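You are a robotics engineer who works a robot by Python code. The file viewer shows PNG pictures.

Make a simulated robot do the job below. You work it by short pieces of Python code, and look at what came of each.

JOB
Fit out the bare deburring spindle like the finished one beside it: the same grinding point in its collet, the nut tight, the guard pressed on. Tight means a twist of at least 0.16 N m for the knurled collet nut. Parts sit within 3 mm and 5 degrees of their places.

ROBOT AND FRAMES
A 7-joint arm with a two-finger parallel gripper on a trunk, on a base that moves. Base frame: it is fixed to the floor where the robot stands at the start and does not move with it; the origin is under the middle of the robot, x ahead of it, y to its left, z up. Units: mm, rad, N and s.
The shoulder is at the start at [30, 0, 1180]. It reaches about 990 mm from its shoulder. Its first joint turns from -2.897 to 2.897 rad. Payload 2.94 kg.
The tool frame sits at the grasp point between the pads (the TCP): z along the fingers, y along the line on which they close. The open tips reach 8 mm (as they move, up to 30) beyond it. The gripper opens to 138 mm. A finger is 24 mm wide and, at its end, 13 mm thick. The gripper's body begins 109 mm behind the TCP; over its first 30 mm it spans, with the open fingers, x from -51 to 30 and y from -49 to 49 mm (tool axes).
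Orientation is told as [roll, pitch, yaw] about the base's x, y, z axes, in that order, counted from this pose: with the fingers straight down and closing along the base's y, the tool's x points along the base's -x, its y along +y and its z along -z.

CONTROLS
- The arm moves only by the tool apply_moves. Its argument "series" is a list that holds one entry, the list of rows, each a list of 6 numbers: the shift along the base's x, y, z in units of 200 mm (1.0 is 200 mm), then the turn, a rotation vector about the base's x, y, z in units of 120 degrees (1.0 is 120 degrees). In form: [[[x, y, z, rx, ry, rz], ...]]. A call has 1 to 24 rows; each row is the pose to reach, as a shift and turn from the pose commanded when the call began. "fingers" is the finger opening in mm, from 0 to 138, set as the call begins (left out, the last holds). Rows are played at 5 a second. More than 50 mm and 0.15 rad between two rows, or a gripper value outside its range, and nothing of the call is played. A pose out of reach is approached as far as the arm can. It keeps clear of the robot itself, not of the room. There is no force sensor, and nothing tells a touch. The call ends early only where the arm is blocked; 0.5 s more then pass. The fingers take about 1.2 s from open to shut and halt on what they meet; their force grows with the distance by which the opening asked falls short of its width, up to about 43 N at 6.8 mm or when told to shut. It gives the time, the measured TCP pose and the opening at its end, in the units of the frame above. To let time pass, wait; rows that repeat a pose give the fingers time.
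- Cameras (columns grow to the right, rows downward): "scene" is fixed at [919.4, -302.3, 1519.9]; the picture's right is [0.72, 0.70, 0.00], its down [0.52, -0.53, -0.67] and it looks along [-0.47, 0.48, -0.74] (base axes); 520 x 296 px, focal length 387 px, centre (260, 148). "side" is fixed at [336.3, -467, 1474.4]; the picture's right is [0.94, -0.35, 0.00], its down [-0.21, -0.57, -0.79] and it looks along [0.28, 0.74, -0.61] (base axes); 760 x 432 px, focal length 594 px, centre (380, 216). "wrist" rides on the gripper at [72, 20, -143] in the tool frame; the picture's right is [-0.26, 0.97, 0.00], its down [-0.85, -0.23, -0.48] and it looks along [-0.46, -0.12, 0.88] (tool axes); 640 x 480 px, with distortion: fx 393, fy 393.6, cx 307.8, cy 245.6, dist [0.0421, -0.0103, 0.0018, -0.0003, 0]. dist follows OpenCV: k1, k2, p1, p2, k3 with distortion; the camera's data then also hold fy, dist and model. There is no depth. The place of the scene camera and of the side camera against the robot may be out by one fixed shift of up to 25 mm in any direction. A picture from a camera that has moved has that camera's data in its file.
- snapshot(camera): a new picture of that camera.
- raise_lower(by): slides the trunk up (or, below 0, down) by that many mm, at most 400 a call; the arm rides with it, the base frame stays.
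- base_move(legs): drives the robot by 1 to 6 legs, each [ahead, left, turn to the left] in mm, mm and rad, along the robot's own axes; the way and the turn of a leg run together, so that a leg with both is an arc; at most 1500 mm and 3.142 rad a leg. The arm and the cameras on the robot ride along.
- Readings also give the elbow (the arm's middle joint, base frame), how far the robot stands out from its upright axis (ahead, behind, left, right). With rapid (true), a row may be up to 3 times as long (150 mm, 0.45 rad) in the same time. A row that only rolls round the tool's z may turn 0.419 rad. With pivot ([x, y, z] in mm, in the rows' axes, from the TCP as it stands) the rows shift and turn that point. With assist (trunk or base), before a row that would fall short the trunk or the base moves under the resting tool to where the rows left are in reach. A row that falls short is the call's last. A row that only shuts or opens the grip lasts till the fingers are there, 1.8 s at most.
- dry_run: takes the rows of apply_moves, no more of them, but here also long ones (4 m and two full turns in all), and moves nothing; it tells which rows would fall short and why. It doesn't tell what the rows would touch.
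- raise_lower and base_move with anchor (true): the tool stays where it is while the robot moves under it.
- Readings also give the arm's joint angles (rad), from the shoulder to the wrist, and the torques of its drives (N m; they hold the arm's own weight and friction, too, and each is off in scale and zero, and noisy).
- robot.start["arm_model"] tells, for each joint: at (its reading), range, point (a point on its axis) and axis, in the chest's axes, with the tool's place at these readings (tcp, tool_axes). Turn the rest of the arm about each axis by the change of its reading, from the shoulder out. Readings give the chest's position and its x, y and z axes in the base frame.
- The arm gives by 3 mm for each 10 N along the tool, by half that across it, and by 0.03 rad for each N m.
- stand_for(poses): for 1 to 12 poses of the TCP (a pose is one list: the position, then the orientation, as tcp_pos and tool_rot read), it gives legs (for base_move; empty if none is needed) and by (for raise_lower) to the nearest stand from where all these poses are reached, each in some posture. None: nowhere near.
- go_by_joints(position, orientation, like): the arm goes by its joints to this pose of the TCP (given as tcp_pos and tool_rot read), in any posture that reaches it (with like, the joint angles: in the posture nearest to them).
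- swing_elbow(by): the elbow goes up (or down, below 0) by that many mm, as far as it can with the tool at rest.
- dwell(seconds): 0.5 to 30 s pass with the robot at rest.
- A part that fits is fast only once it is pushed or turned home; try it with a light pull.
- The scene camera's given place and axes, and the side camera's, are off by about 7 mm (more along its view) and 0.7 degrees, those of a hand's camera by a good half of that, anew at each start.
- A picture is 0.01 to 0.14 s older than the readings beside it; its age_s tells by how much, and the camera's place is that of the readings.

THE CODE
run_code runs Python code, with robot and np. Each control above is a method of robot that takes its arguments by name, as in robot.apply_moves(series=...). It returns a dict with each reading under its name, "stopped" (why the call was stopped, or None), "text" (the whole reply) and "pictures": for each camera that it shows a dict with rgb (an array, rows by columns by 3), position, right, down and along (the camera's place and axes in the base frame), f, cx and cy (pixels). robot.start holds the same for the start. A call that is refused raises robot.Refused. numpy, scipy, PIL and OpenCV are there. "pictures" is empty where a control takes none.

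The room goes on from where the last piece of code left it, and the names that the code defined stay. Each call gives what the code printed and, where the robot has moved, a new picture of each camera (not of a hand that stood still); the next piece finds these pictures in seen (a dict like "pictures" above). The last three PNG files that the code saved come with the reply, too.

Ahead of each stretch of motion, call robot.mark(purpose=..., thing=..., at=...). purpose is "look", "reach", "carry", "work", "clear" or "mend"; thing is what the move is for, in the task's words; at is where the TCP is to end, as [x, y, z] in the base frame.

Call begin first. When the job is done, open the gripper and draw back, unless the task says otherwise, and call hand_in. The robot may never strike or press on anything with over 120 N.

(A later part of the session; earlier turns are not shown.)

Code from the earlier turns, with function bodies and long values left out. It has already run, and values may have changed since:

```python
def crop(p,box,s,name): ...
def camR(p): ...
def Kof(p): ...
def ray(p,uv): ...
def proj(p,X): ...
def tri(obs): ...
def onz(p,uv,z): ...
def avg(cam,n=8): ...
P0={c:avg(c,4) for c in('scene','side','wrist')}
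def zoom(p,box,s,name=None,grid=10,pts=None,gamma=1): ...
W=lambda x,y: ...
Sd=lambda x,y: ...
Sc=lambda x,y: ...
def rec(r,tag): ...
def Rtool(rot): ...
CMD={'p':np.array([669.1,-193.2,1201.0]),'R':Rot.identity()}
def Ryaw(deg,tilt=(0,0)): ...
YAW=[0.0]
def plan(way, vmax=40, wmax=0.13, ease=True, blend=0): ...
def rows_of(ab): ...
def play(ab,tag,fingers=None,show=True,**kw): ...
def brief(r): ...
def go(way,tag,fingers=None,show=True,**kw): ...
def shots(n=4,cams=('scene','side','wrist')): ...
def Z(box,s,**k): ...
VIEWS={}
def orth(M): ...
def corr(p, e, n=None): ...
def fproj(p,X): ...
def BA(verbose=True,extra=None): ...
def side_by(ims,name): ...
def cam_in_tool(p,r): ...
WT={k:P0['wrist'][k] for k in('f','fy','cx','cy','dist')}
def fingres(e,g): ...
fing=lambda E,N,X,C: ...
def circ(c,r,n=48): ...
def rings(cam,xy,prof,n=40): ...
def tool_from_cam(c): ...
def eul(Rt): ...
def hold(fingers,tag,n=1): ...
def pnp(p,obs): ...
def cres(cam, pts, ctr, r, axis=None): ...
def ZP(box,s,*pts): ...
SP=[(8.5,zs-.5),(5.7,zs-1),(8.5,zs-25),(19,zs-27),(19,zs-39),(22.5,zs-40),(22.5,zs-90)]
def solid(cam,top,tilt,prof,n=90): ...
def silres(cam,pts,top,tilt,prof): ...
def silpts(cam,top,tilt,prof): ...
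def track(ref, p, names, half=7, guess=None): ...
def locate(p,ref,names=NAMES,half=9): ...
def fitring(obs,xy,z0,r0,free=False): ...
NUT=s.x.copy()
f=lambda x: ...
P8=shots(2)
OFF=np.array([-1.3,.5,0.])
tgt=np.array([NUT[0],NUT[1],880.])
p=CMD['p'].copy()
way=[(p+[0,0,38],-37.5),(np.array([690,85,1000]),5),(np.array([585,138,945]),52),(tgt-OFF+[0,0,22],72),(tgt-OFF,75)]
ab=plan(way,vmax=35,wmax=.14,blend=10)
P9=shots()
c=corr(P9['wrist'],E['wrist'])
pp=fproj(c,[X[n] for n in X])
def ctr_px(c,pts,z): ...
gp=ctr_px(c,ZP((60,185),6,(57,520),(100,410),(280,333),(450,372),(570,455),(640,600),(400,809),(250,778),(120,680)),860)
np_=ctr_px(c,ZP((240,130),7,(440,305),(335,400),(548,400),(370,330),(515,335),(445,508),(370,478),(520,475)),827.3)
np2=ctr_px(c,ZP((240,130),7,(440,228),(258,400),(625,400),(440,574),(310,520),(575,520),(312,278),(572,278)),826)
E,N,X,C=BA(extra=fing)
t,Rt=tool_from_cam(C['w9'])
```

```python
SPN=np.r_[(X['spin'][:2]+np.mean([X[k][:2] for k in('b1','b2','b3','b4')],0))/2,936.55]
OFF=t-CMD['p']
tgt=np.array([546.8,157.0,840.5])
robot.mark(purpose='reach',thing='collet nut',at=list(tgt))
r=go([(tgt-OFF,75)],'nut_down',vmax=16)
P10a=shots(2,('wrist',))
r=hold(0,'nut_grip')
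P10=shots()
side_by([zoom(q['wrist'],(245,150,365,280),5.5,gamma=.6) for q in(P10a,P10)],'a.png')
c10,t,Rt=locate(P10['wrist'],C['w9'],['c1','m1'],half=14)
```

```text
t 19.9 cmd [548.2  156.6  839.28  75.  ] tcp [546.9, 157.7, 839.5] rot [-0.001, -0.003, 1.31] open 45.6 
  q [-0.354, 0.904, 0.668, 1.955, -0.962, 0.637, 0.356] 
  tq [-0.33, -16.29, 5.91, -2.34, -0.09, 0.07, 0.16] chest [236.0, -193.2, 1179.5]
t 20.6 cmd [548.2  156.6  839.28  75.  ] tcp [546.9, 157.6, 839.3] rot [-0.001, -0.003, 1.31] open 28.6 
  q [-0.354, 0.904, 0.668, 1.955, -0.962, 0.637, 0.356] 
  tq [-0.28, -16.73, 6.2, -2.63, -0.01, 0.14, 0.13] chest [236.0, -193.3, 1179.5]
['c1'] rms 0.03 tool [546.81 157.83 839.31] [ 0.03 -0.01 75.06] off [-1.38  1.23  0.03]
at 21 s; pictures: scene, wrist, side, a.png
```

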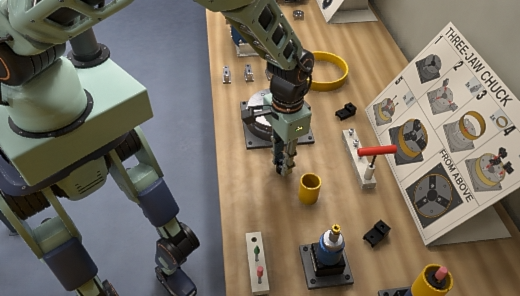

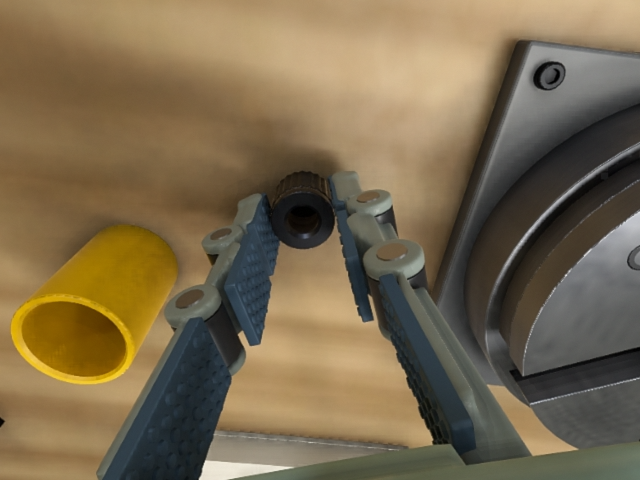

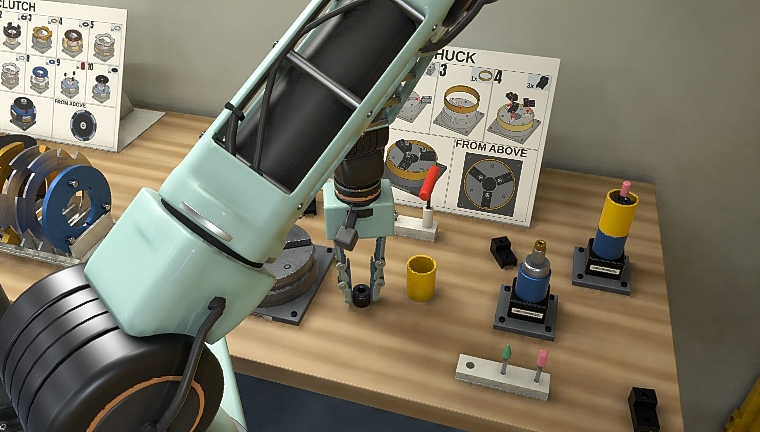

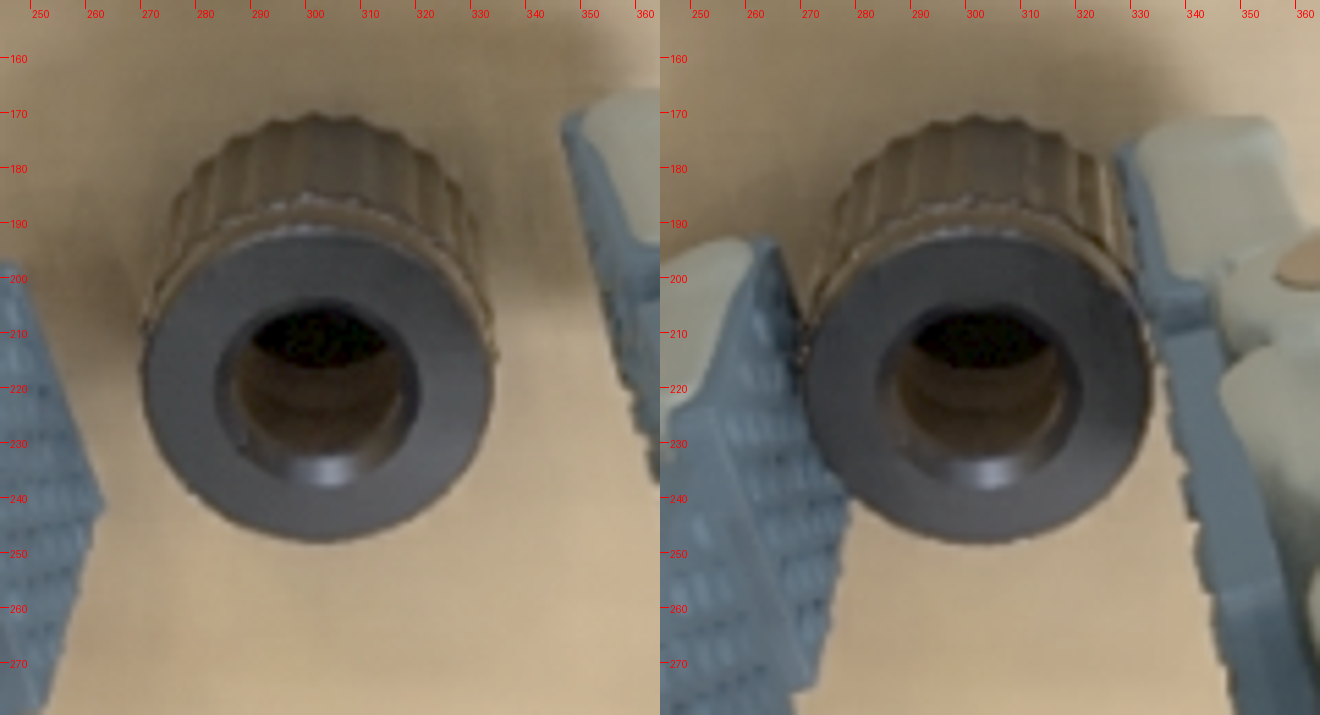

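```python
ct=corr(WT,E['wrist'])
def ring_tool(pts,ztool):
    Q=np.array([onz(ct,u,ztool)[:2] for u in pts]);A=np.c_[2*Q,np.ones(len(Q))];s=np.linalg.lstsq(A,(Q**2).sum(1),rcond=None)[0]
    r=np.sqrt(s[2]+s[0]**2+s[1]**2);return s[:2],r,np.abs(np.linalg.norm(Q-s[:2],axis=1)-r).max()
bx=(245,150)
print(ring_tool(ZP(bx,5.5,(320,297),(215,392),(422,392),(320,489),(245,325),(393,325),(245,460),(393,460)),12))
print(ring_tool(ZP(bx,5.5,(142,385),(494,385),(320,545),(195,498),(445,498),(320,226),(200,270),(440,272)),13.3))
NT=np.array([0.0,0.1,12.0])
tgt=np.r_[SPN[:2],992.]
OFF=np.array([-1.3,.5,.6])
p=CMD['p'].copy()
way=[(p+[0,0,60],80),(np.array([600,130,975]),115),(np.array([700,80,1008]),160),(tgt-OFF+[0,0,16],192),(tgt-OFF,195)]
ab=plan(way,vmax=35,wmax=.14,blend=10)
print(len(ab),robot.dry_run(series=[rows_of(ab[:24])])['text'])
robot.mark(purpose='carry',thing='collet nut',at=list(tgt))
r=play(ab,'nut_over')
P11=shots()
c=corr(P11['wrist'],E['wrist'])
zoom(P11['wrist'],(200,30,420,270),4.5,'a.png',gamma=.6,pts=np.vstack([fproj(c,[X[n] for n in X]),rings(c,SPN,SP[2:6])]))
side_by([zoom(P11['side'],(515,205,570,275),12,gamma=.7),zoom(P11['scene'],(315,195,360,255),14,gamma=.7)],'b.png')
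```

```text
(array([0.81, 0.14]), np.float64(8.08865286894271), np.float64(0.10782398415680383))
(array([0.45, 0.02]), np.float64(13.63680533243954), np.float64(0.12004754226067682))
18 every row is in reach
t 24.6 cmd [775.11  40.84 991.4  195.  ] tcp [774.5, 40.0, 990.0] rot [0.001, 0.003, -2.878] open 28.6 
  q [0.274, 1.087, 1.241, 1.504, -1.051, 1.311, -2.323] 
  tq [-0.42, -18.02, 9.31, -3.72, -0.14, 0.07, 0.14] chest [236.1, -193.2, 1179.4]
at 25 s; pictures: scene, wrist, side, a.png, b.png
```

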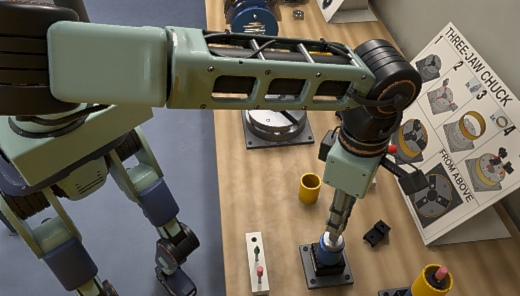

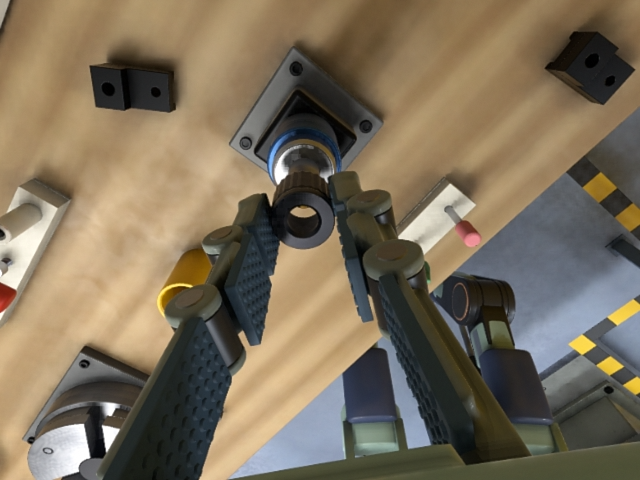

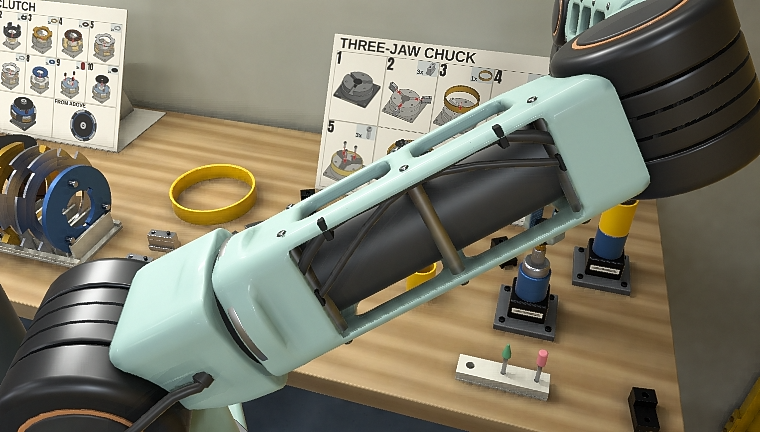

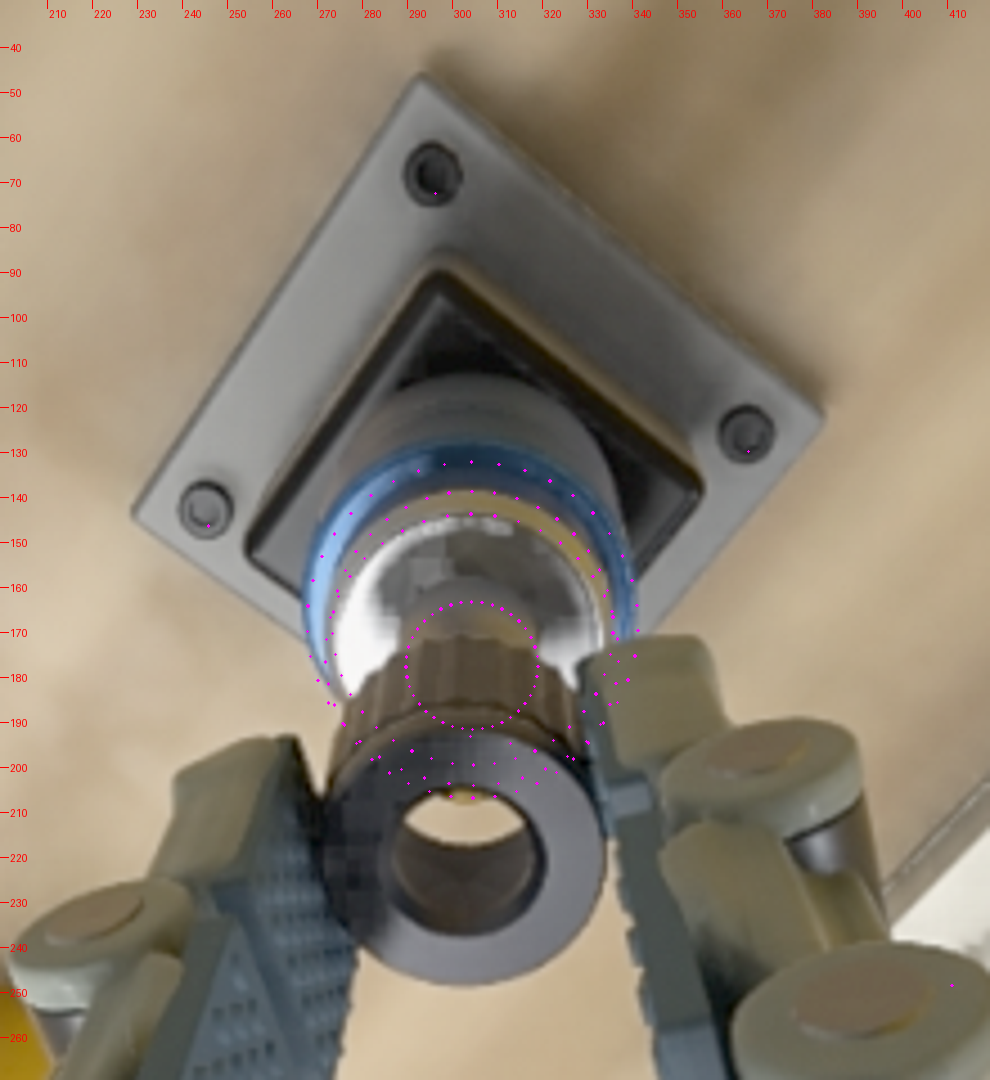

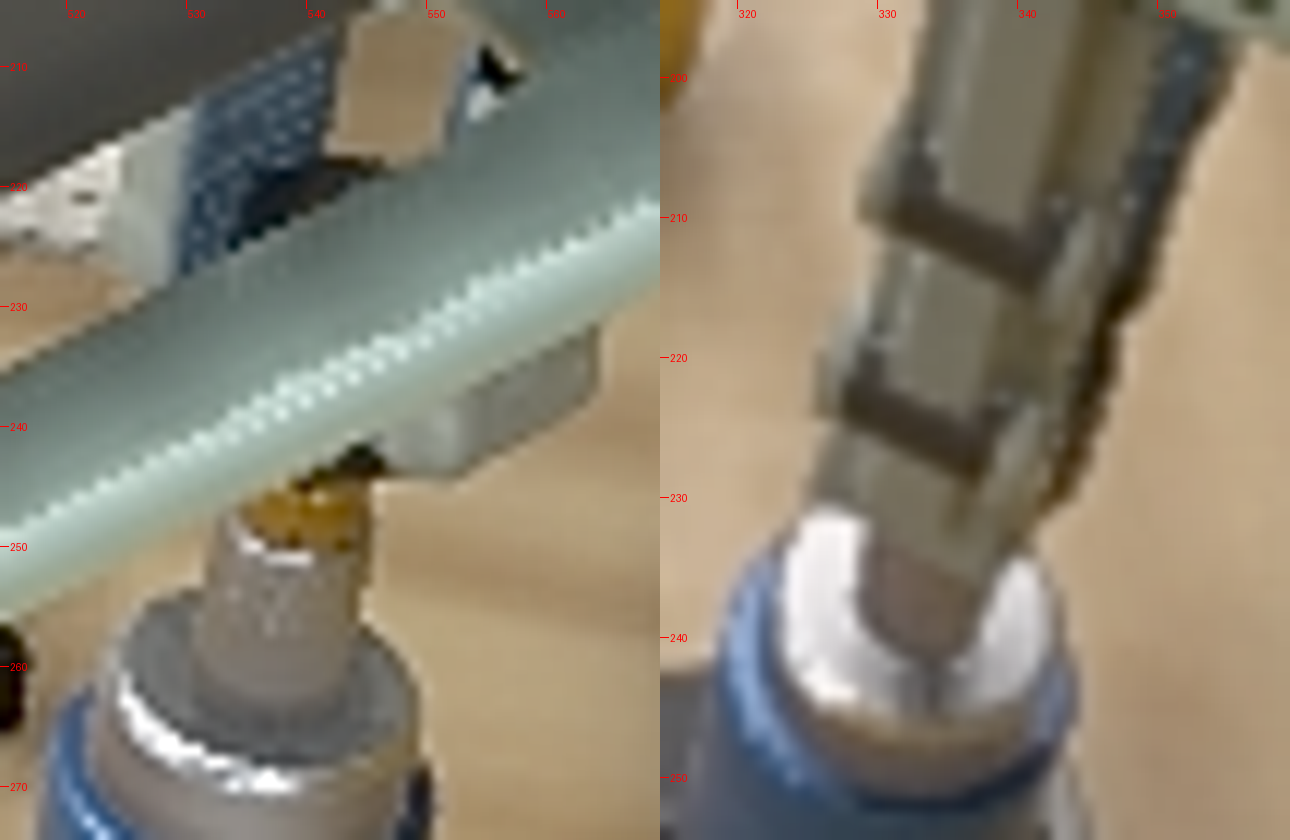

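```python
c=corr(P11['wrist'],E['wrist']);pp=fproj(c,[X[n] for n in X])
zoom(P11['wrist'],(225,40,390,200),6,'a.png',gamma=.7)
zoom(P11['wrist'],(410,165,500,260),9,'b.png',gamma=.8,pts=pp)
zoom(P11['wrist'],(15,335,135,475),7,'c.png',gamma=.7,pts=pp)
print({k:v for k,v in P11['wrist'].items() if k!='rgb'},r['elbow'])
```

```text
{'position': array([ 850.4,   41.4, 1133.6]), 'right': array([-0., -1.,  0.]), 'down': array([-0.88,  0.  ,  0.47]), 'along': array([-0.47, -0.  , -0.88]), 'f': 393.0, 'cx': 307.8, 'cy': 245.6, 'fy': 393.6, 'dist': array([ 0.04, -0.01,  0.  , -0.  ,  0.  ]), 'model': 'radial', 'age_s': 0.026} [586.4, -248.3, 1336.7]
at 25 s; pictures: a.png, b.png, c.png
```

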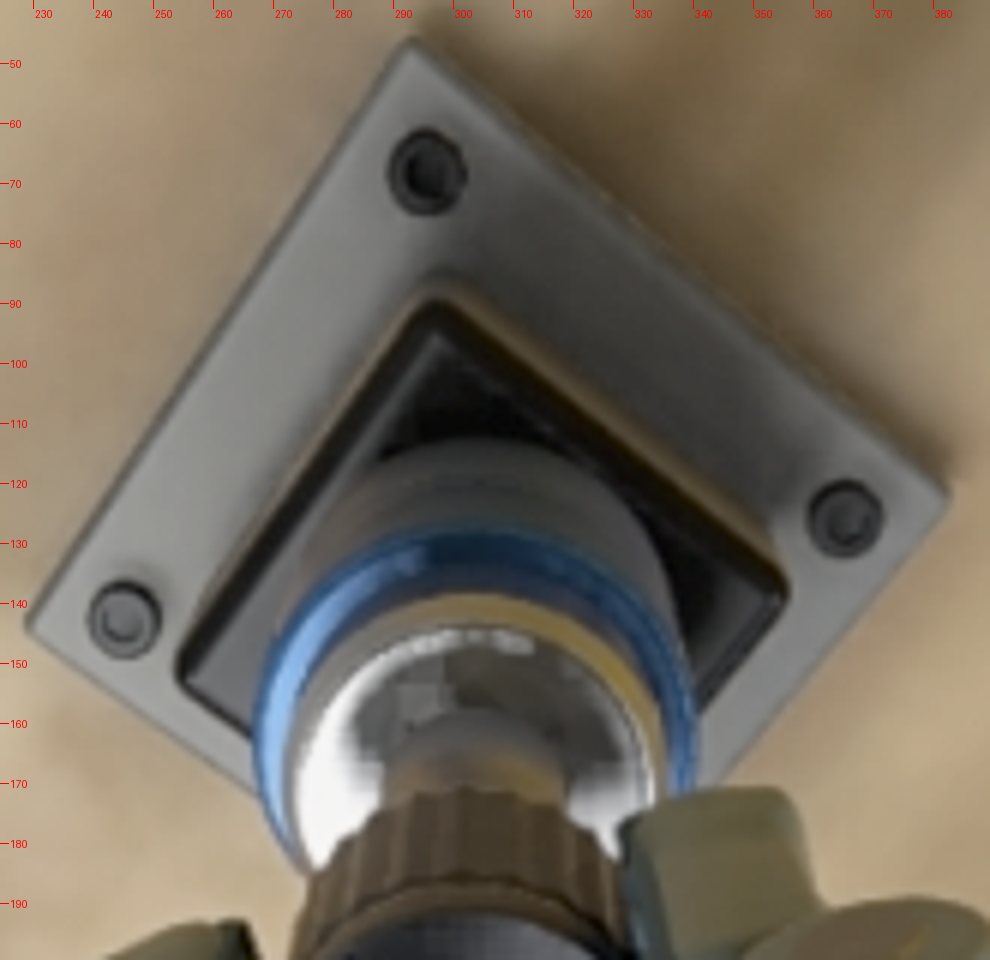

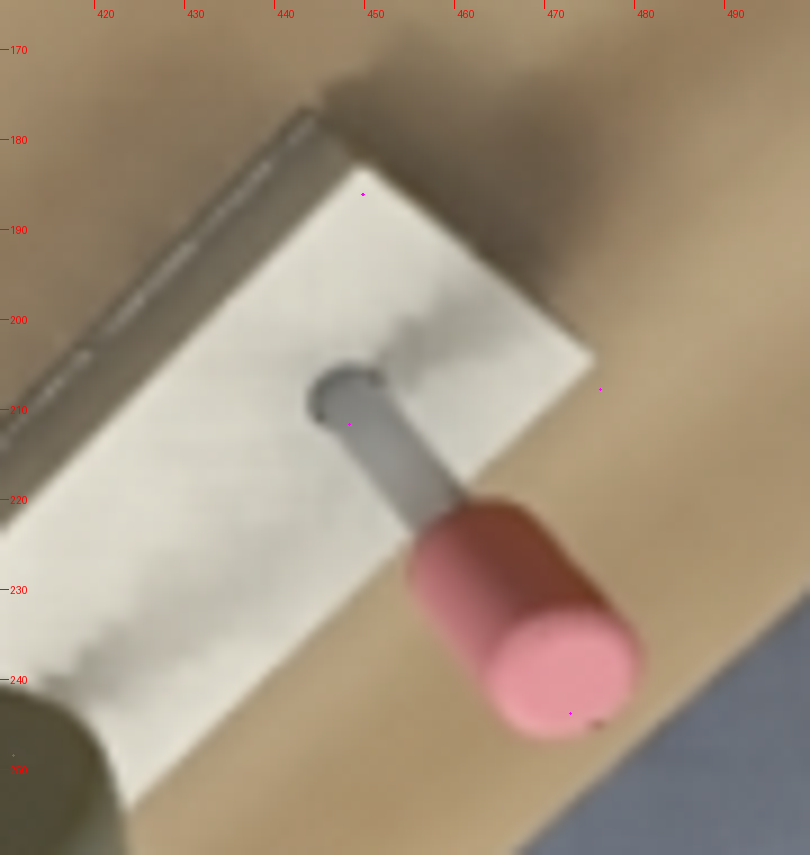

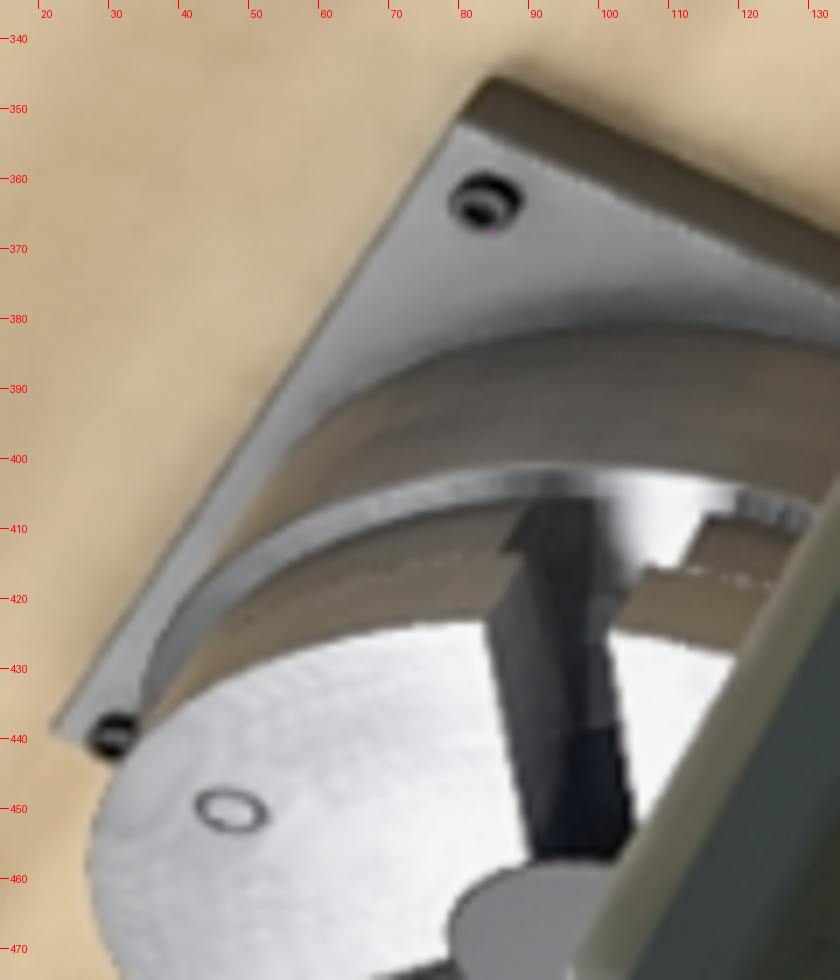

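```python
VIEWS['w11']=(P11['wrist'],{**Z((225,40),6,b4=(428,173),b3=(125,619),b2=(846,518)),**Z((410,165),9,r4=(362,163),r3=(598,359),ph=(348,400),pink=(563,675)),**Z((15,335),7,c2=(486,204))})
E,N,X,C=BA(extra=fing)
SPN=np.r_[(X['spin'][:2]+np.mean([X[k][:2] for k in('b1','b2','b3','b4')],0))/2,X['spin'][2]+.2];print('SPN',SPN)
zs=SPN[2]-.2
SP=[(8.7,zs-.5),(5.7,zs-1),(8.7,zs-25),(19,zs-27),(19,zs-39),(22.5,zs-40),(22.5,zs-88.5)]
t,Rt=tool_from_cam(C['w11']);print(t,eul(Rt),'off',t-CMD['p'])
ct=corr(WT,E['wrist']);print(ct['position'])
a=ring_tool(ZP(bx,5.5,(320,297),(215,392),(422,392),(320,489),(245,325),(393,325),(245,460),(393,460)),12)
b=ring_tool(ZP(bx,5.5,(142,385),(494,385),(320,545),(195,498),(445,498),(320,226),(200,270),(440,272)),13.3);print(a,b)
NT=np.r_[(a[0]+b[0])/2,12]
print('nut bottom - spindle',t+Rt@(NT+[0,0,25.7])-SPN)
zoom(P11['wrist'],(255,100,355,200),9,'a.png',gamma=.7,pts=rings(C['w11'],SPN,SP[2:]))
```

```text
wrist [2.1  1.3  4.71] [-1.54 -0.9   1.37]
scene [ 5.11 -3.32 -7.69] [ -0.32  -3.09 -19.75]
side [ 5.95 -2.   -5.5 ] [-3.4   2.24  5.11]
sd wrist [0.22 0.76 1.35] [1.52 1.27 1.  ]
w2 [ 0.3   0.21 -0.07] [ 0.03  0.66 -0.8 ]
w1 [0.04 0.01 0.1 ] [ 0.09 -0.06  0.98]
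w0 [ 0.49 -0.08  0.35] [ 0.23 -0.45  0.42]
w3 [ 0.39 -0.1  -0.54] [-0.5  -1.08 -1.08]
w5 [ 0.09 -0.47  0.1 ] [-0.08 -0.09 -0.64]
w9 [-0.5   0.79 -0.71] [0.38 0.55 0.93]
w11 [-0.96 -0.29  0.71] [-0.13  1.76  0.61]
b1 [727.    34.97 813.75] [0.52 0.47 1.71]
b2 [781.06  -6.42 813.73] [0.59 0.5  1.71]
b3 [768.18  88.99 813.76] [0.57 0.52 1.72]
b4 [822.17  47.62 813.75] [0.64 0.54 1.72]
c1 [438.35 156.49 815.12] [0.65 0.66 1.88]
c2 [531.58 279.07 814.17] [0.67 0.86 1.83]
collet [641.21 -26.48 834.75] [0.48 0.46 1.73]
f1 [893.15  71.59 813.76] [0.81 0.6  1.72]
f2 [947.03  30.46 813.75] [0.95 0.64 1.72]
f3 [934.59 125.7  813.76] [0.94 0.7  1.72]
fin [940.64  77.96 981.31] [0.98 0.6  1.68]
gh [676.75 -53.83 817.73] [0.5  0.48 1.69]
guard [642.51 144.09 859.36] [0.65 0.6  1.75]
m1 [446.32 210.36 863.38] [0.64 0.78 1.82]
nut [546.94 157.33 826.36] [0.59 0.65 1.91]
ph [712.64 -81.28 817.8 ] [0.53 0.51 1.69]
pink [712.33 -80.92 875.32] [0.5  0.48 1.64]
r1 [618.22 -28.92 817.7 ] [0.48 0.46 1.69]
r2 [637.45  -3.64 817.68] [0.48 0.45 1.69]
r3 [ 716.2  -104.22  817.71] [0.55 0.53 1.69]
r4 [735.72 -78.66 817.7 ] [0.55 0.51 1.69]
spin [774.49  41.33 935.61] [0.64 0.47 1.66]
w2 rms 0.15 []
w1 rms 0.2 []
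w0 rms 0.18 []
scene rms 0.13 []
side rms 0.17 []
w3 rms 0.13 []
w5 rms 0.14 []
w9 rms 0.07 []
w11 rms 0.19 []
SPN [774.54  41.31 935.81]
[774.95  41.26 991.19] [   0.13    0.06 -164.81] off [-0.16  0.42 -0.21]
[  68.19   21.13 -139.47]
(array([0.68, 0.14]), np.float64(8.075955822178999), np.float64(0.10894692437314557)) (array([0.33, 0.02]), np.float64(13.615600862007193), np.float64(0.12010395510117355))
nut bottom - spindle [ 0.98 -0.07 17.68]
at 25 s; pictures: a.png
```

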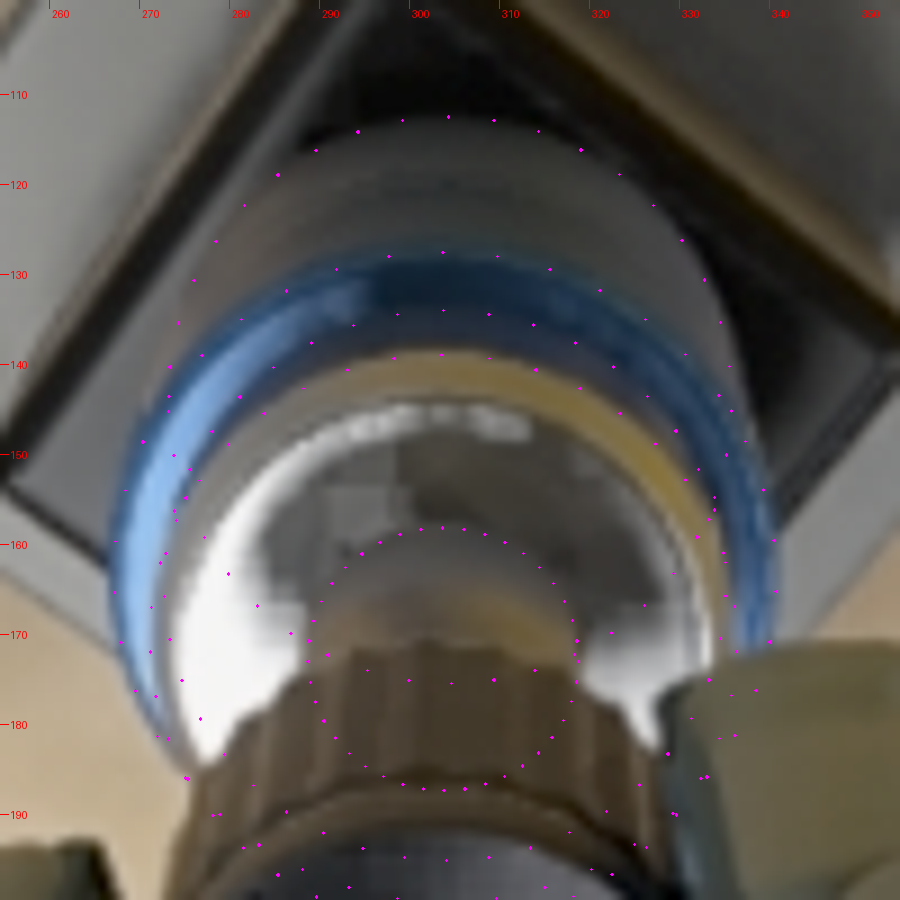

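```python
NT=np.array([.3,.08,12.4])
robot.mark(purpose='carry',thing='collet nut',at=[774.3,41.3,970])
p=CMD['p'].copy()
ab=np.array([np.r_[p+d,195] for d in([-.7,0,-2],[-.7,0,-6],[-.7,0,-10],[-.7,0,-14],[-.7,0,-17],[-.7,0,-19.5],[-.7,0,-21])])
r=play(ab,'nut_on')
P12=shots()
NAMES=['r1','r2','r3','r4','b1','b2','b3','b4','f1','f2','f3','c2','c1']
c12,t,Rt=locate(P12['wrist'],C['w11'],['b2','b3','b4','r3','r4','c2'])
print('nut top - spindle',t+Rt@NT-SPN)
side_by([zoom(q['wrist'],(255,130,355,260),6,gamma=.6) for q in(P11,P12)],'a.png')
```

```text
t 26.3 cmd [774.41  40.84 970.4  195.  ] tcp [774.6, 38.9, 971.0] rot [0.001, 0.001, -2.878] open 28.6 
  q [0.267, 1.108, 1.213, 1.518, -1.072, 1.276, -2.309] 
  tq [-0.03, -18.72, 9.69, -3.2, -0.06, 0.08, 0.1] chest [236.1, -193.2, 1179.4]
['b2', 'b3', 'b4', 'r3', 'r4', 'c2'] rms 0.08 tool [774.26  41.53 971.31] [   0.17    0.05 -164.88] off [-0.15  0.69  0.91]
nut top - spindle [ 0.05  0.18 23.11]
at 26 s; pictures: scene, wrist, side, a.png
```

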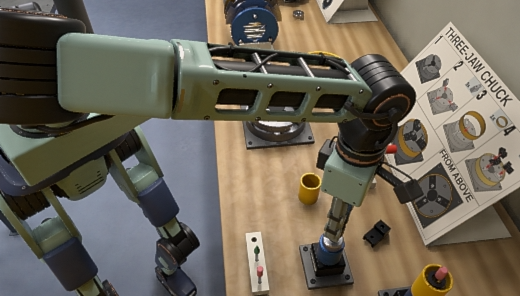

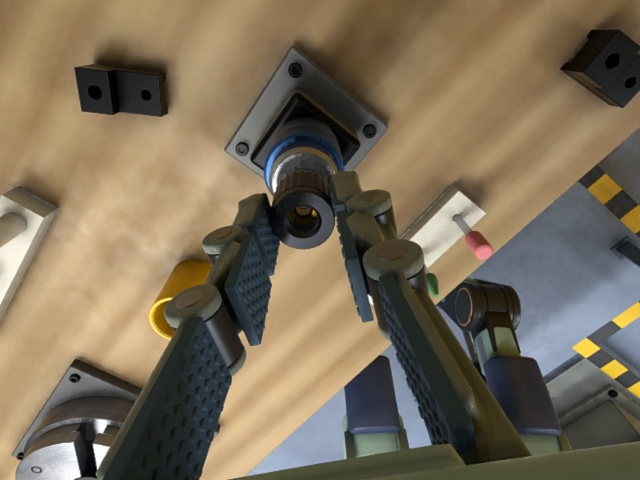

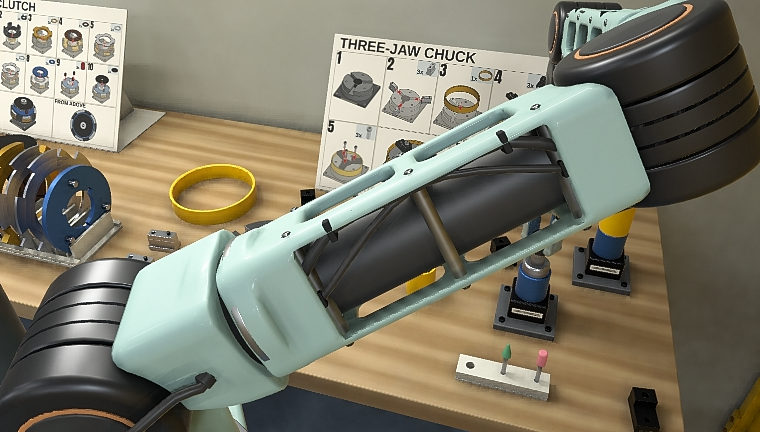

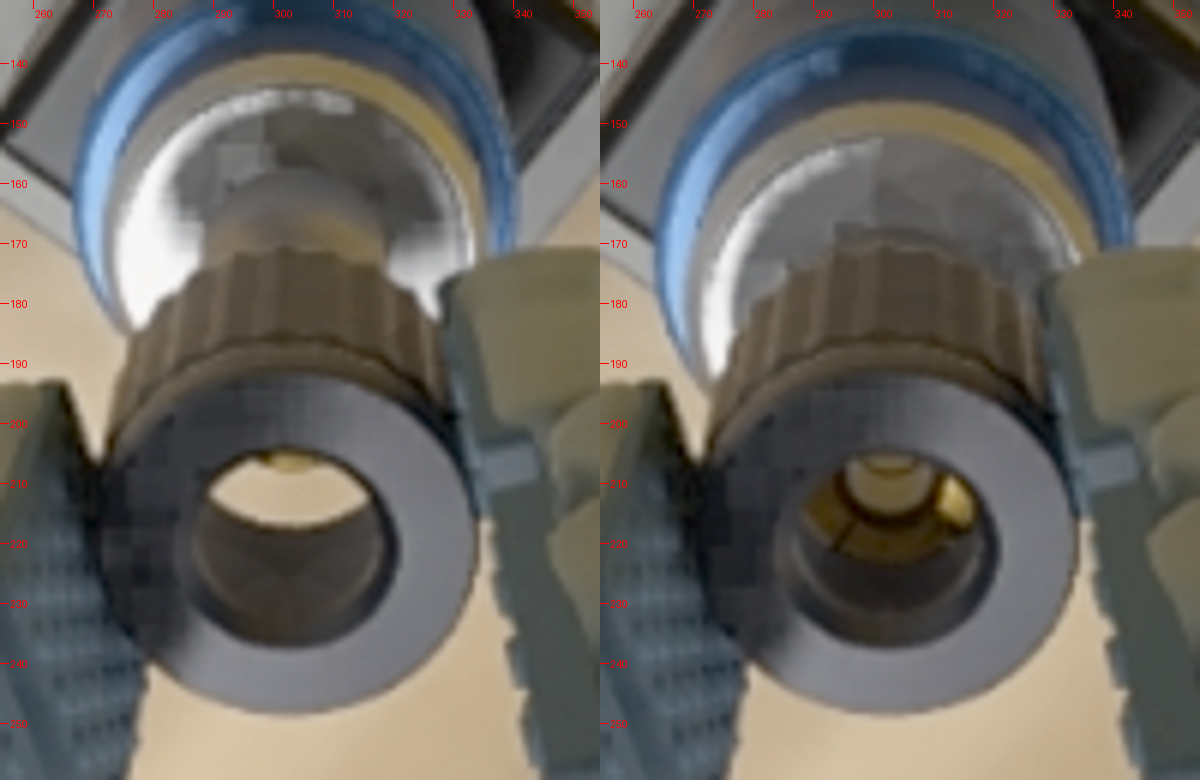

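```python
robot.mark(purpose='carry',thing='collet nut',at=[774.3,41.3,965])
p=CMD['p'].copy()
ab=np.array([np.r_[p+d,195] for d in([0,-.1,-2],[0,-.1,-4.5],[0,-.1,-6.5])])
r=play(ab,'nut_on2')
P13=shots()
c13,t,Rt=locate(P13['wrist'],C['w11'],['b2','b3','b4','r3','r4','c2'])
print('nut top - spindle',t+Rt@NT-SPN)
side_by([zoom(q['wrist'],(255,130,355,260),6,gamma=.6) for q in(P12,P13)],'a.png')
```

```text
t 27.1 cmd [774.41  40.74 963.9  195.  ] tcp [774.5, 40.2, 968.5] rot [-0.001, 0.003, -2.879] open 28.6 
  q [0.265, 1.114, 1.208, 1.52, -1.075, 1.269, -2.307] 
  tq [-1.43, -16.32, 8.36, -2.08, 0.3, 0.13, 0.17] chest [235.8, -193.6, 1179.5]
['b2', 'b3', 'b4', 'r3', 'r4', 'c2'] rms 0.11 tool [774.07  41.25 967.39] [   0.05    0.2  -164.94] off [-0.35  0.51  3.49]
nut top - spindle [-0.12 -0.06 19.18]
at 27 s; pictures: scene, wrist, side, a.png
```

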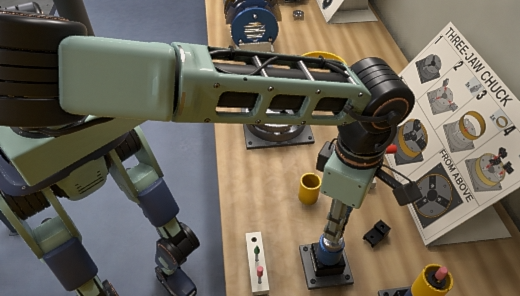

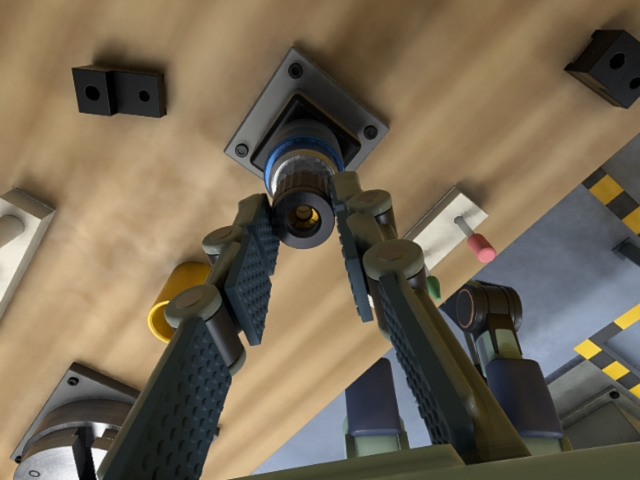

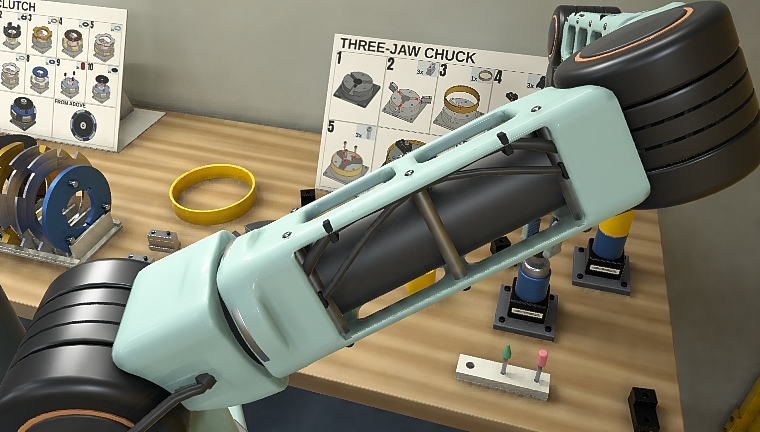

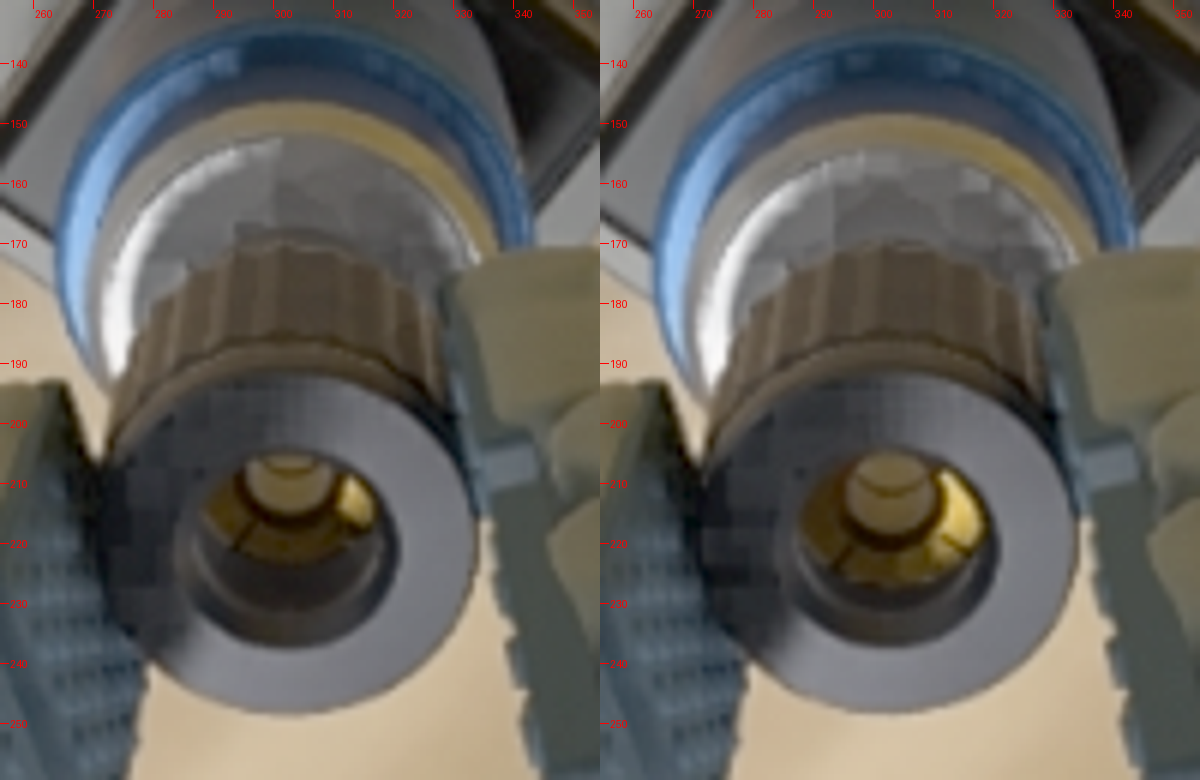

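```python
def turn(to,tag,step=20,show=True):
    n=max(2,int(np.ceil(abs(to-YAW[0])/step))+1)
    w=np.ones(n);w[0]=w[-1]=.5;ys=YAW[0]+(to-YAW[0])*np.cumsum(w)/w.sum()
    return play(np.array([np.r_[CMD['p'],y] for y in ys]),tag,show=show)
robot.mark(purpose='work',thing='collet nut',at=[774.3,41.3,966])
r=turn(35,'nut_turn1')
P14=shots()
def locate2(p,refs,names=NAMES,half=8):
    obs={}
    for ref in refs[::-1]:
        rp=VIEWS[ref][1];obs.update(track(C[ref],p,[n for n in names if n in rp],half))
    c,res=pnp(p,obs);t,Rt=tool_from_cam(c)
    print(list(obs),'rms',np.sqrt((res**2).mean()).round(2),'tool',t,eul(Rt),'off',t-CMD['p']);return c,t,Rt
c14,t,Rt=locate2(P14['wrist'],['w5','w2','w11','w3'])
print('nut top - spindle',t+Rt@NT-SPN)
side_by([zoom(q['wrist'],(255,130,355,260),6,gamma=.6) for q in(P13,P14)],'a.png')
```

```text
t 29.3 cmd [774.41  40.74 963.9   35.  ] tcp [775.6, 40.8, 967.3] rot [-0.001, -0.002, 0.617] open 28.6 
  q [0.056, 0.857, 0.75, 1.517, -0.649, 1.026, 0.251] 
  tq [-1.26, -16.61, 6.11, -3.31, 0.6, 0.46, 0.16] chest [236.0, -193.4, 1179.7]
['r4', 'b2', 'b1', 'b3', 'f1', 'f3'] rms 0.13 tool [775.04  41.29 966.94] [ 0.01 -0.15 35.37] off [0.63 0.55 3.04]
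nut top - spindle [ 0.23 -0.11 18.73]
at 29 s; pictures: scene, wrist, side, a.png
```

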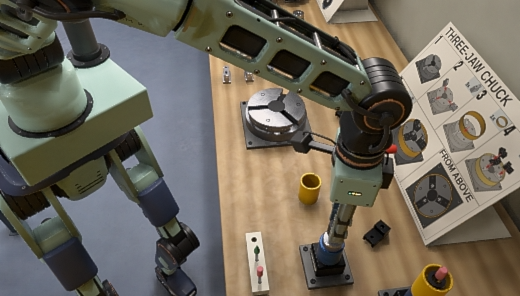

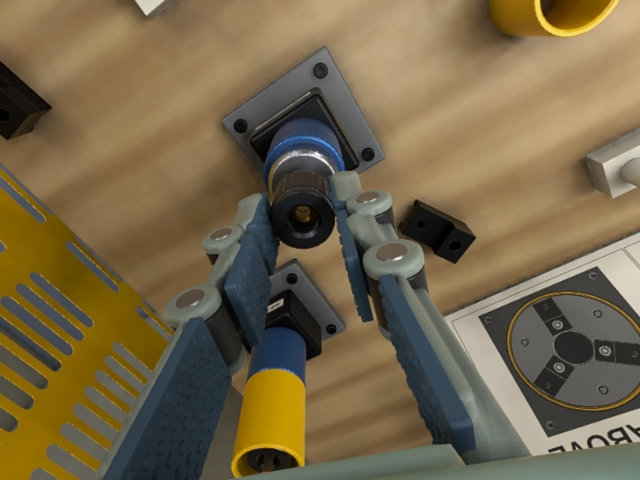

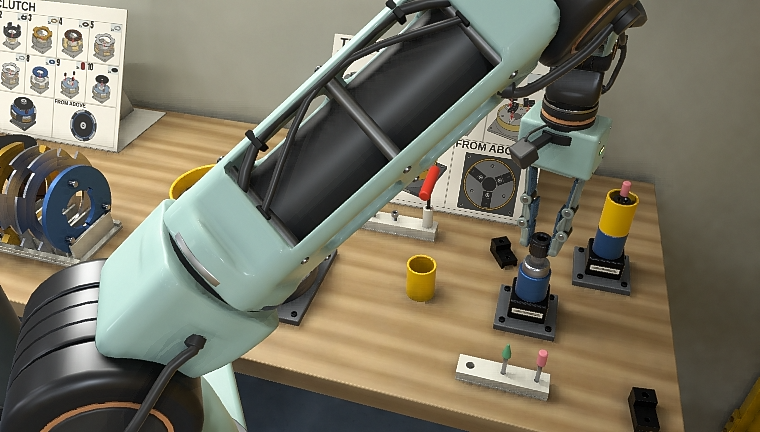

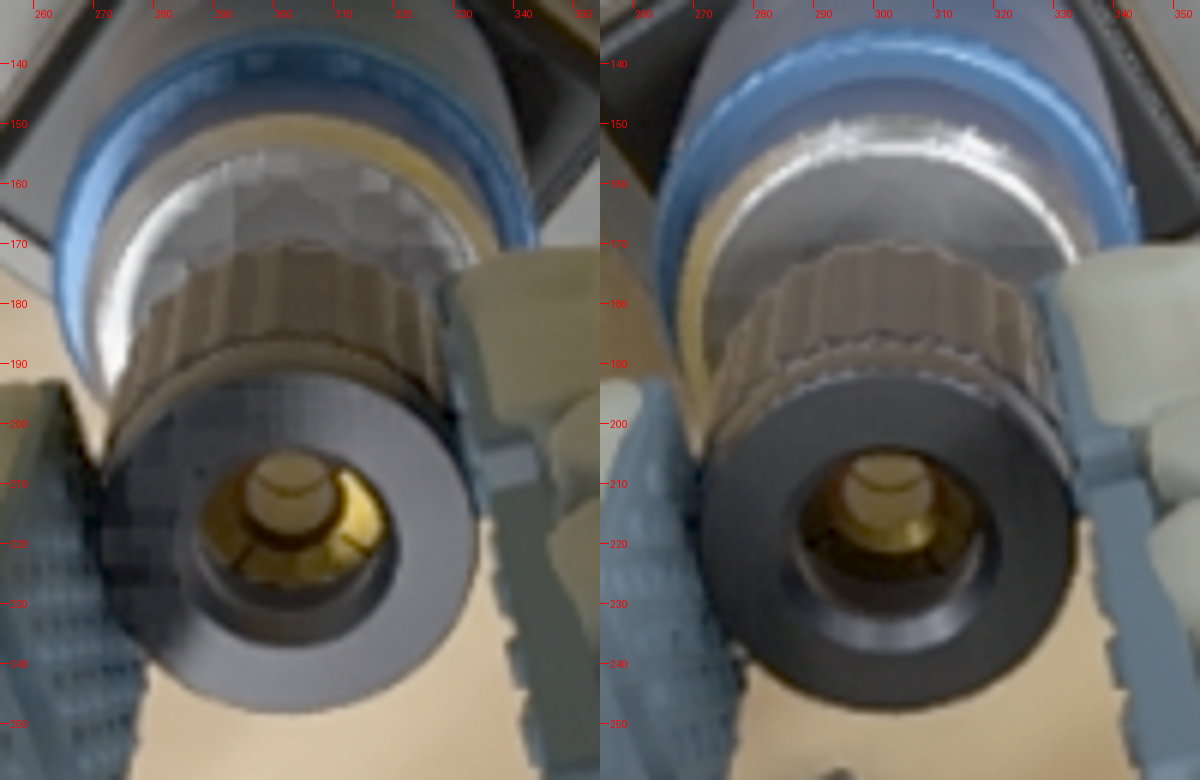

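```python
for y in(-120,-135,-150):
    print(y,robot.dry_run(series=[rows_of([np.r_[CMD['p'],v] for v in np.linspace(35,y,10)[1:]])])['text'])
robot.mark(purpose='work',thing='collet nut',at=[774.3,41.3,966])
r=turn(-120,'nut_turn1b')
P15=shots()
c15,t,Rt=locate2(P15['wrist'],['w5','w2','w11','w3'])
print('nut top - spindle',t+Rt@NT-SPN)
side_by([zoom(q['wrist'],(255,130,355,260),6,gamma=.6) for q in(P14,P15)],'a.png')
side_by([zoom(q['side'],(515,220,565,285),12,gamma=.6) for q in(P14,P15)],'b.png')
```

```text
-120 every row is in reach
-135 every row is in reach
-150 every row is in reach
t 31.4 cmd [ 774.41   40.74  963.9  -120.  ] tcp [773.1, 40.3, 967.6] rot [0.003, 0.003, -2.095] open 28.6 
  q [-0.318, 0.724, 0.161, 1.524, -0.134, 0.901, 2.62] 
  tq [-1.72, -18.15, 3.52, -4.4, 0.56, 0.39, 0.17] chest [235.9, -193.6, 1180.9]
['b3', 'b4'] rms 0.07 tool [774.14  40.99 966.29] [   0.09    0.2  -120.04] off [-0.27  0.25  2.39]
nut top - spindle [-0.15 -0.08 18.09]
at 31 s; pictures: scene, wrist, side, a.png, b.png
```

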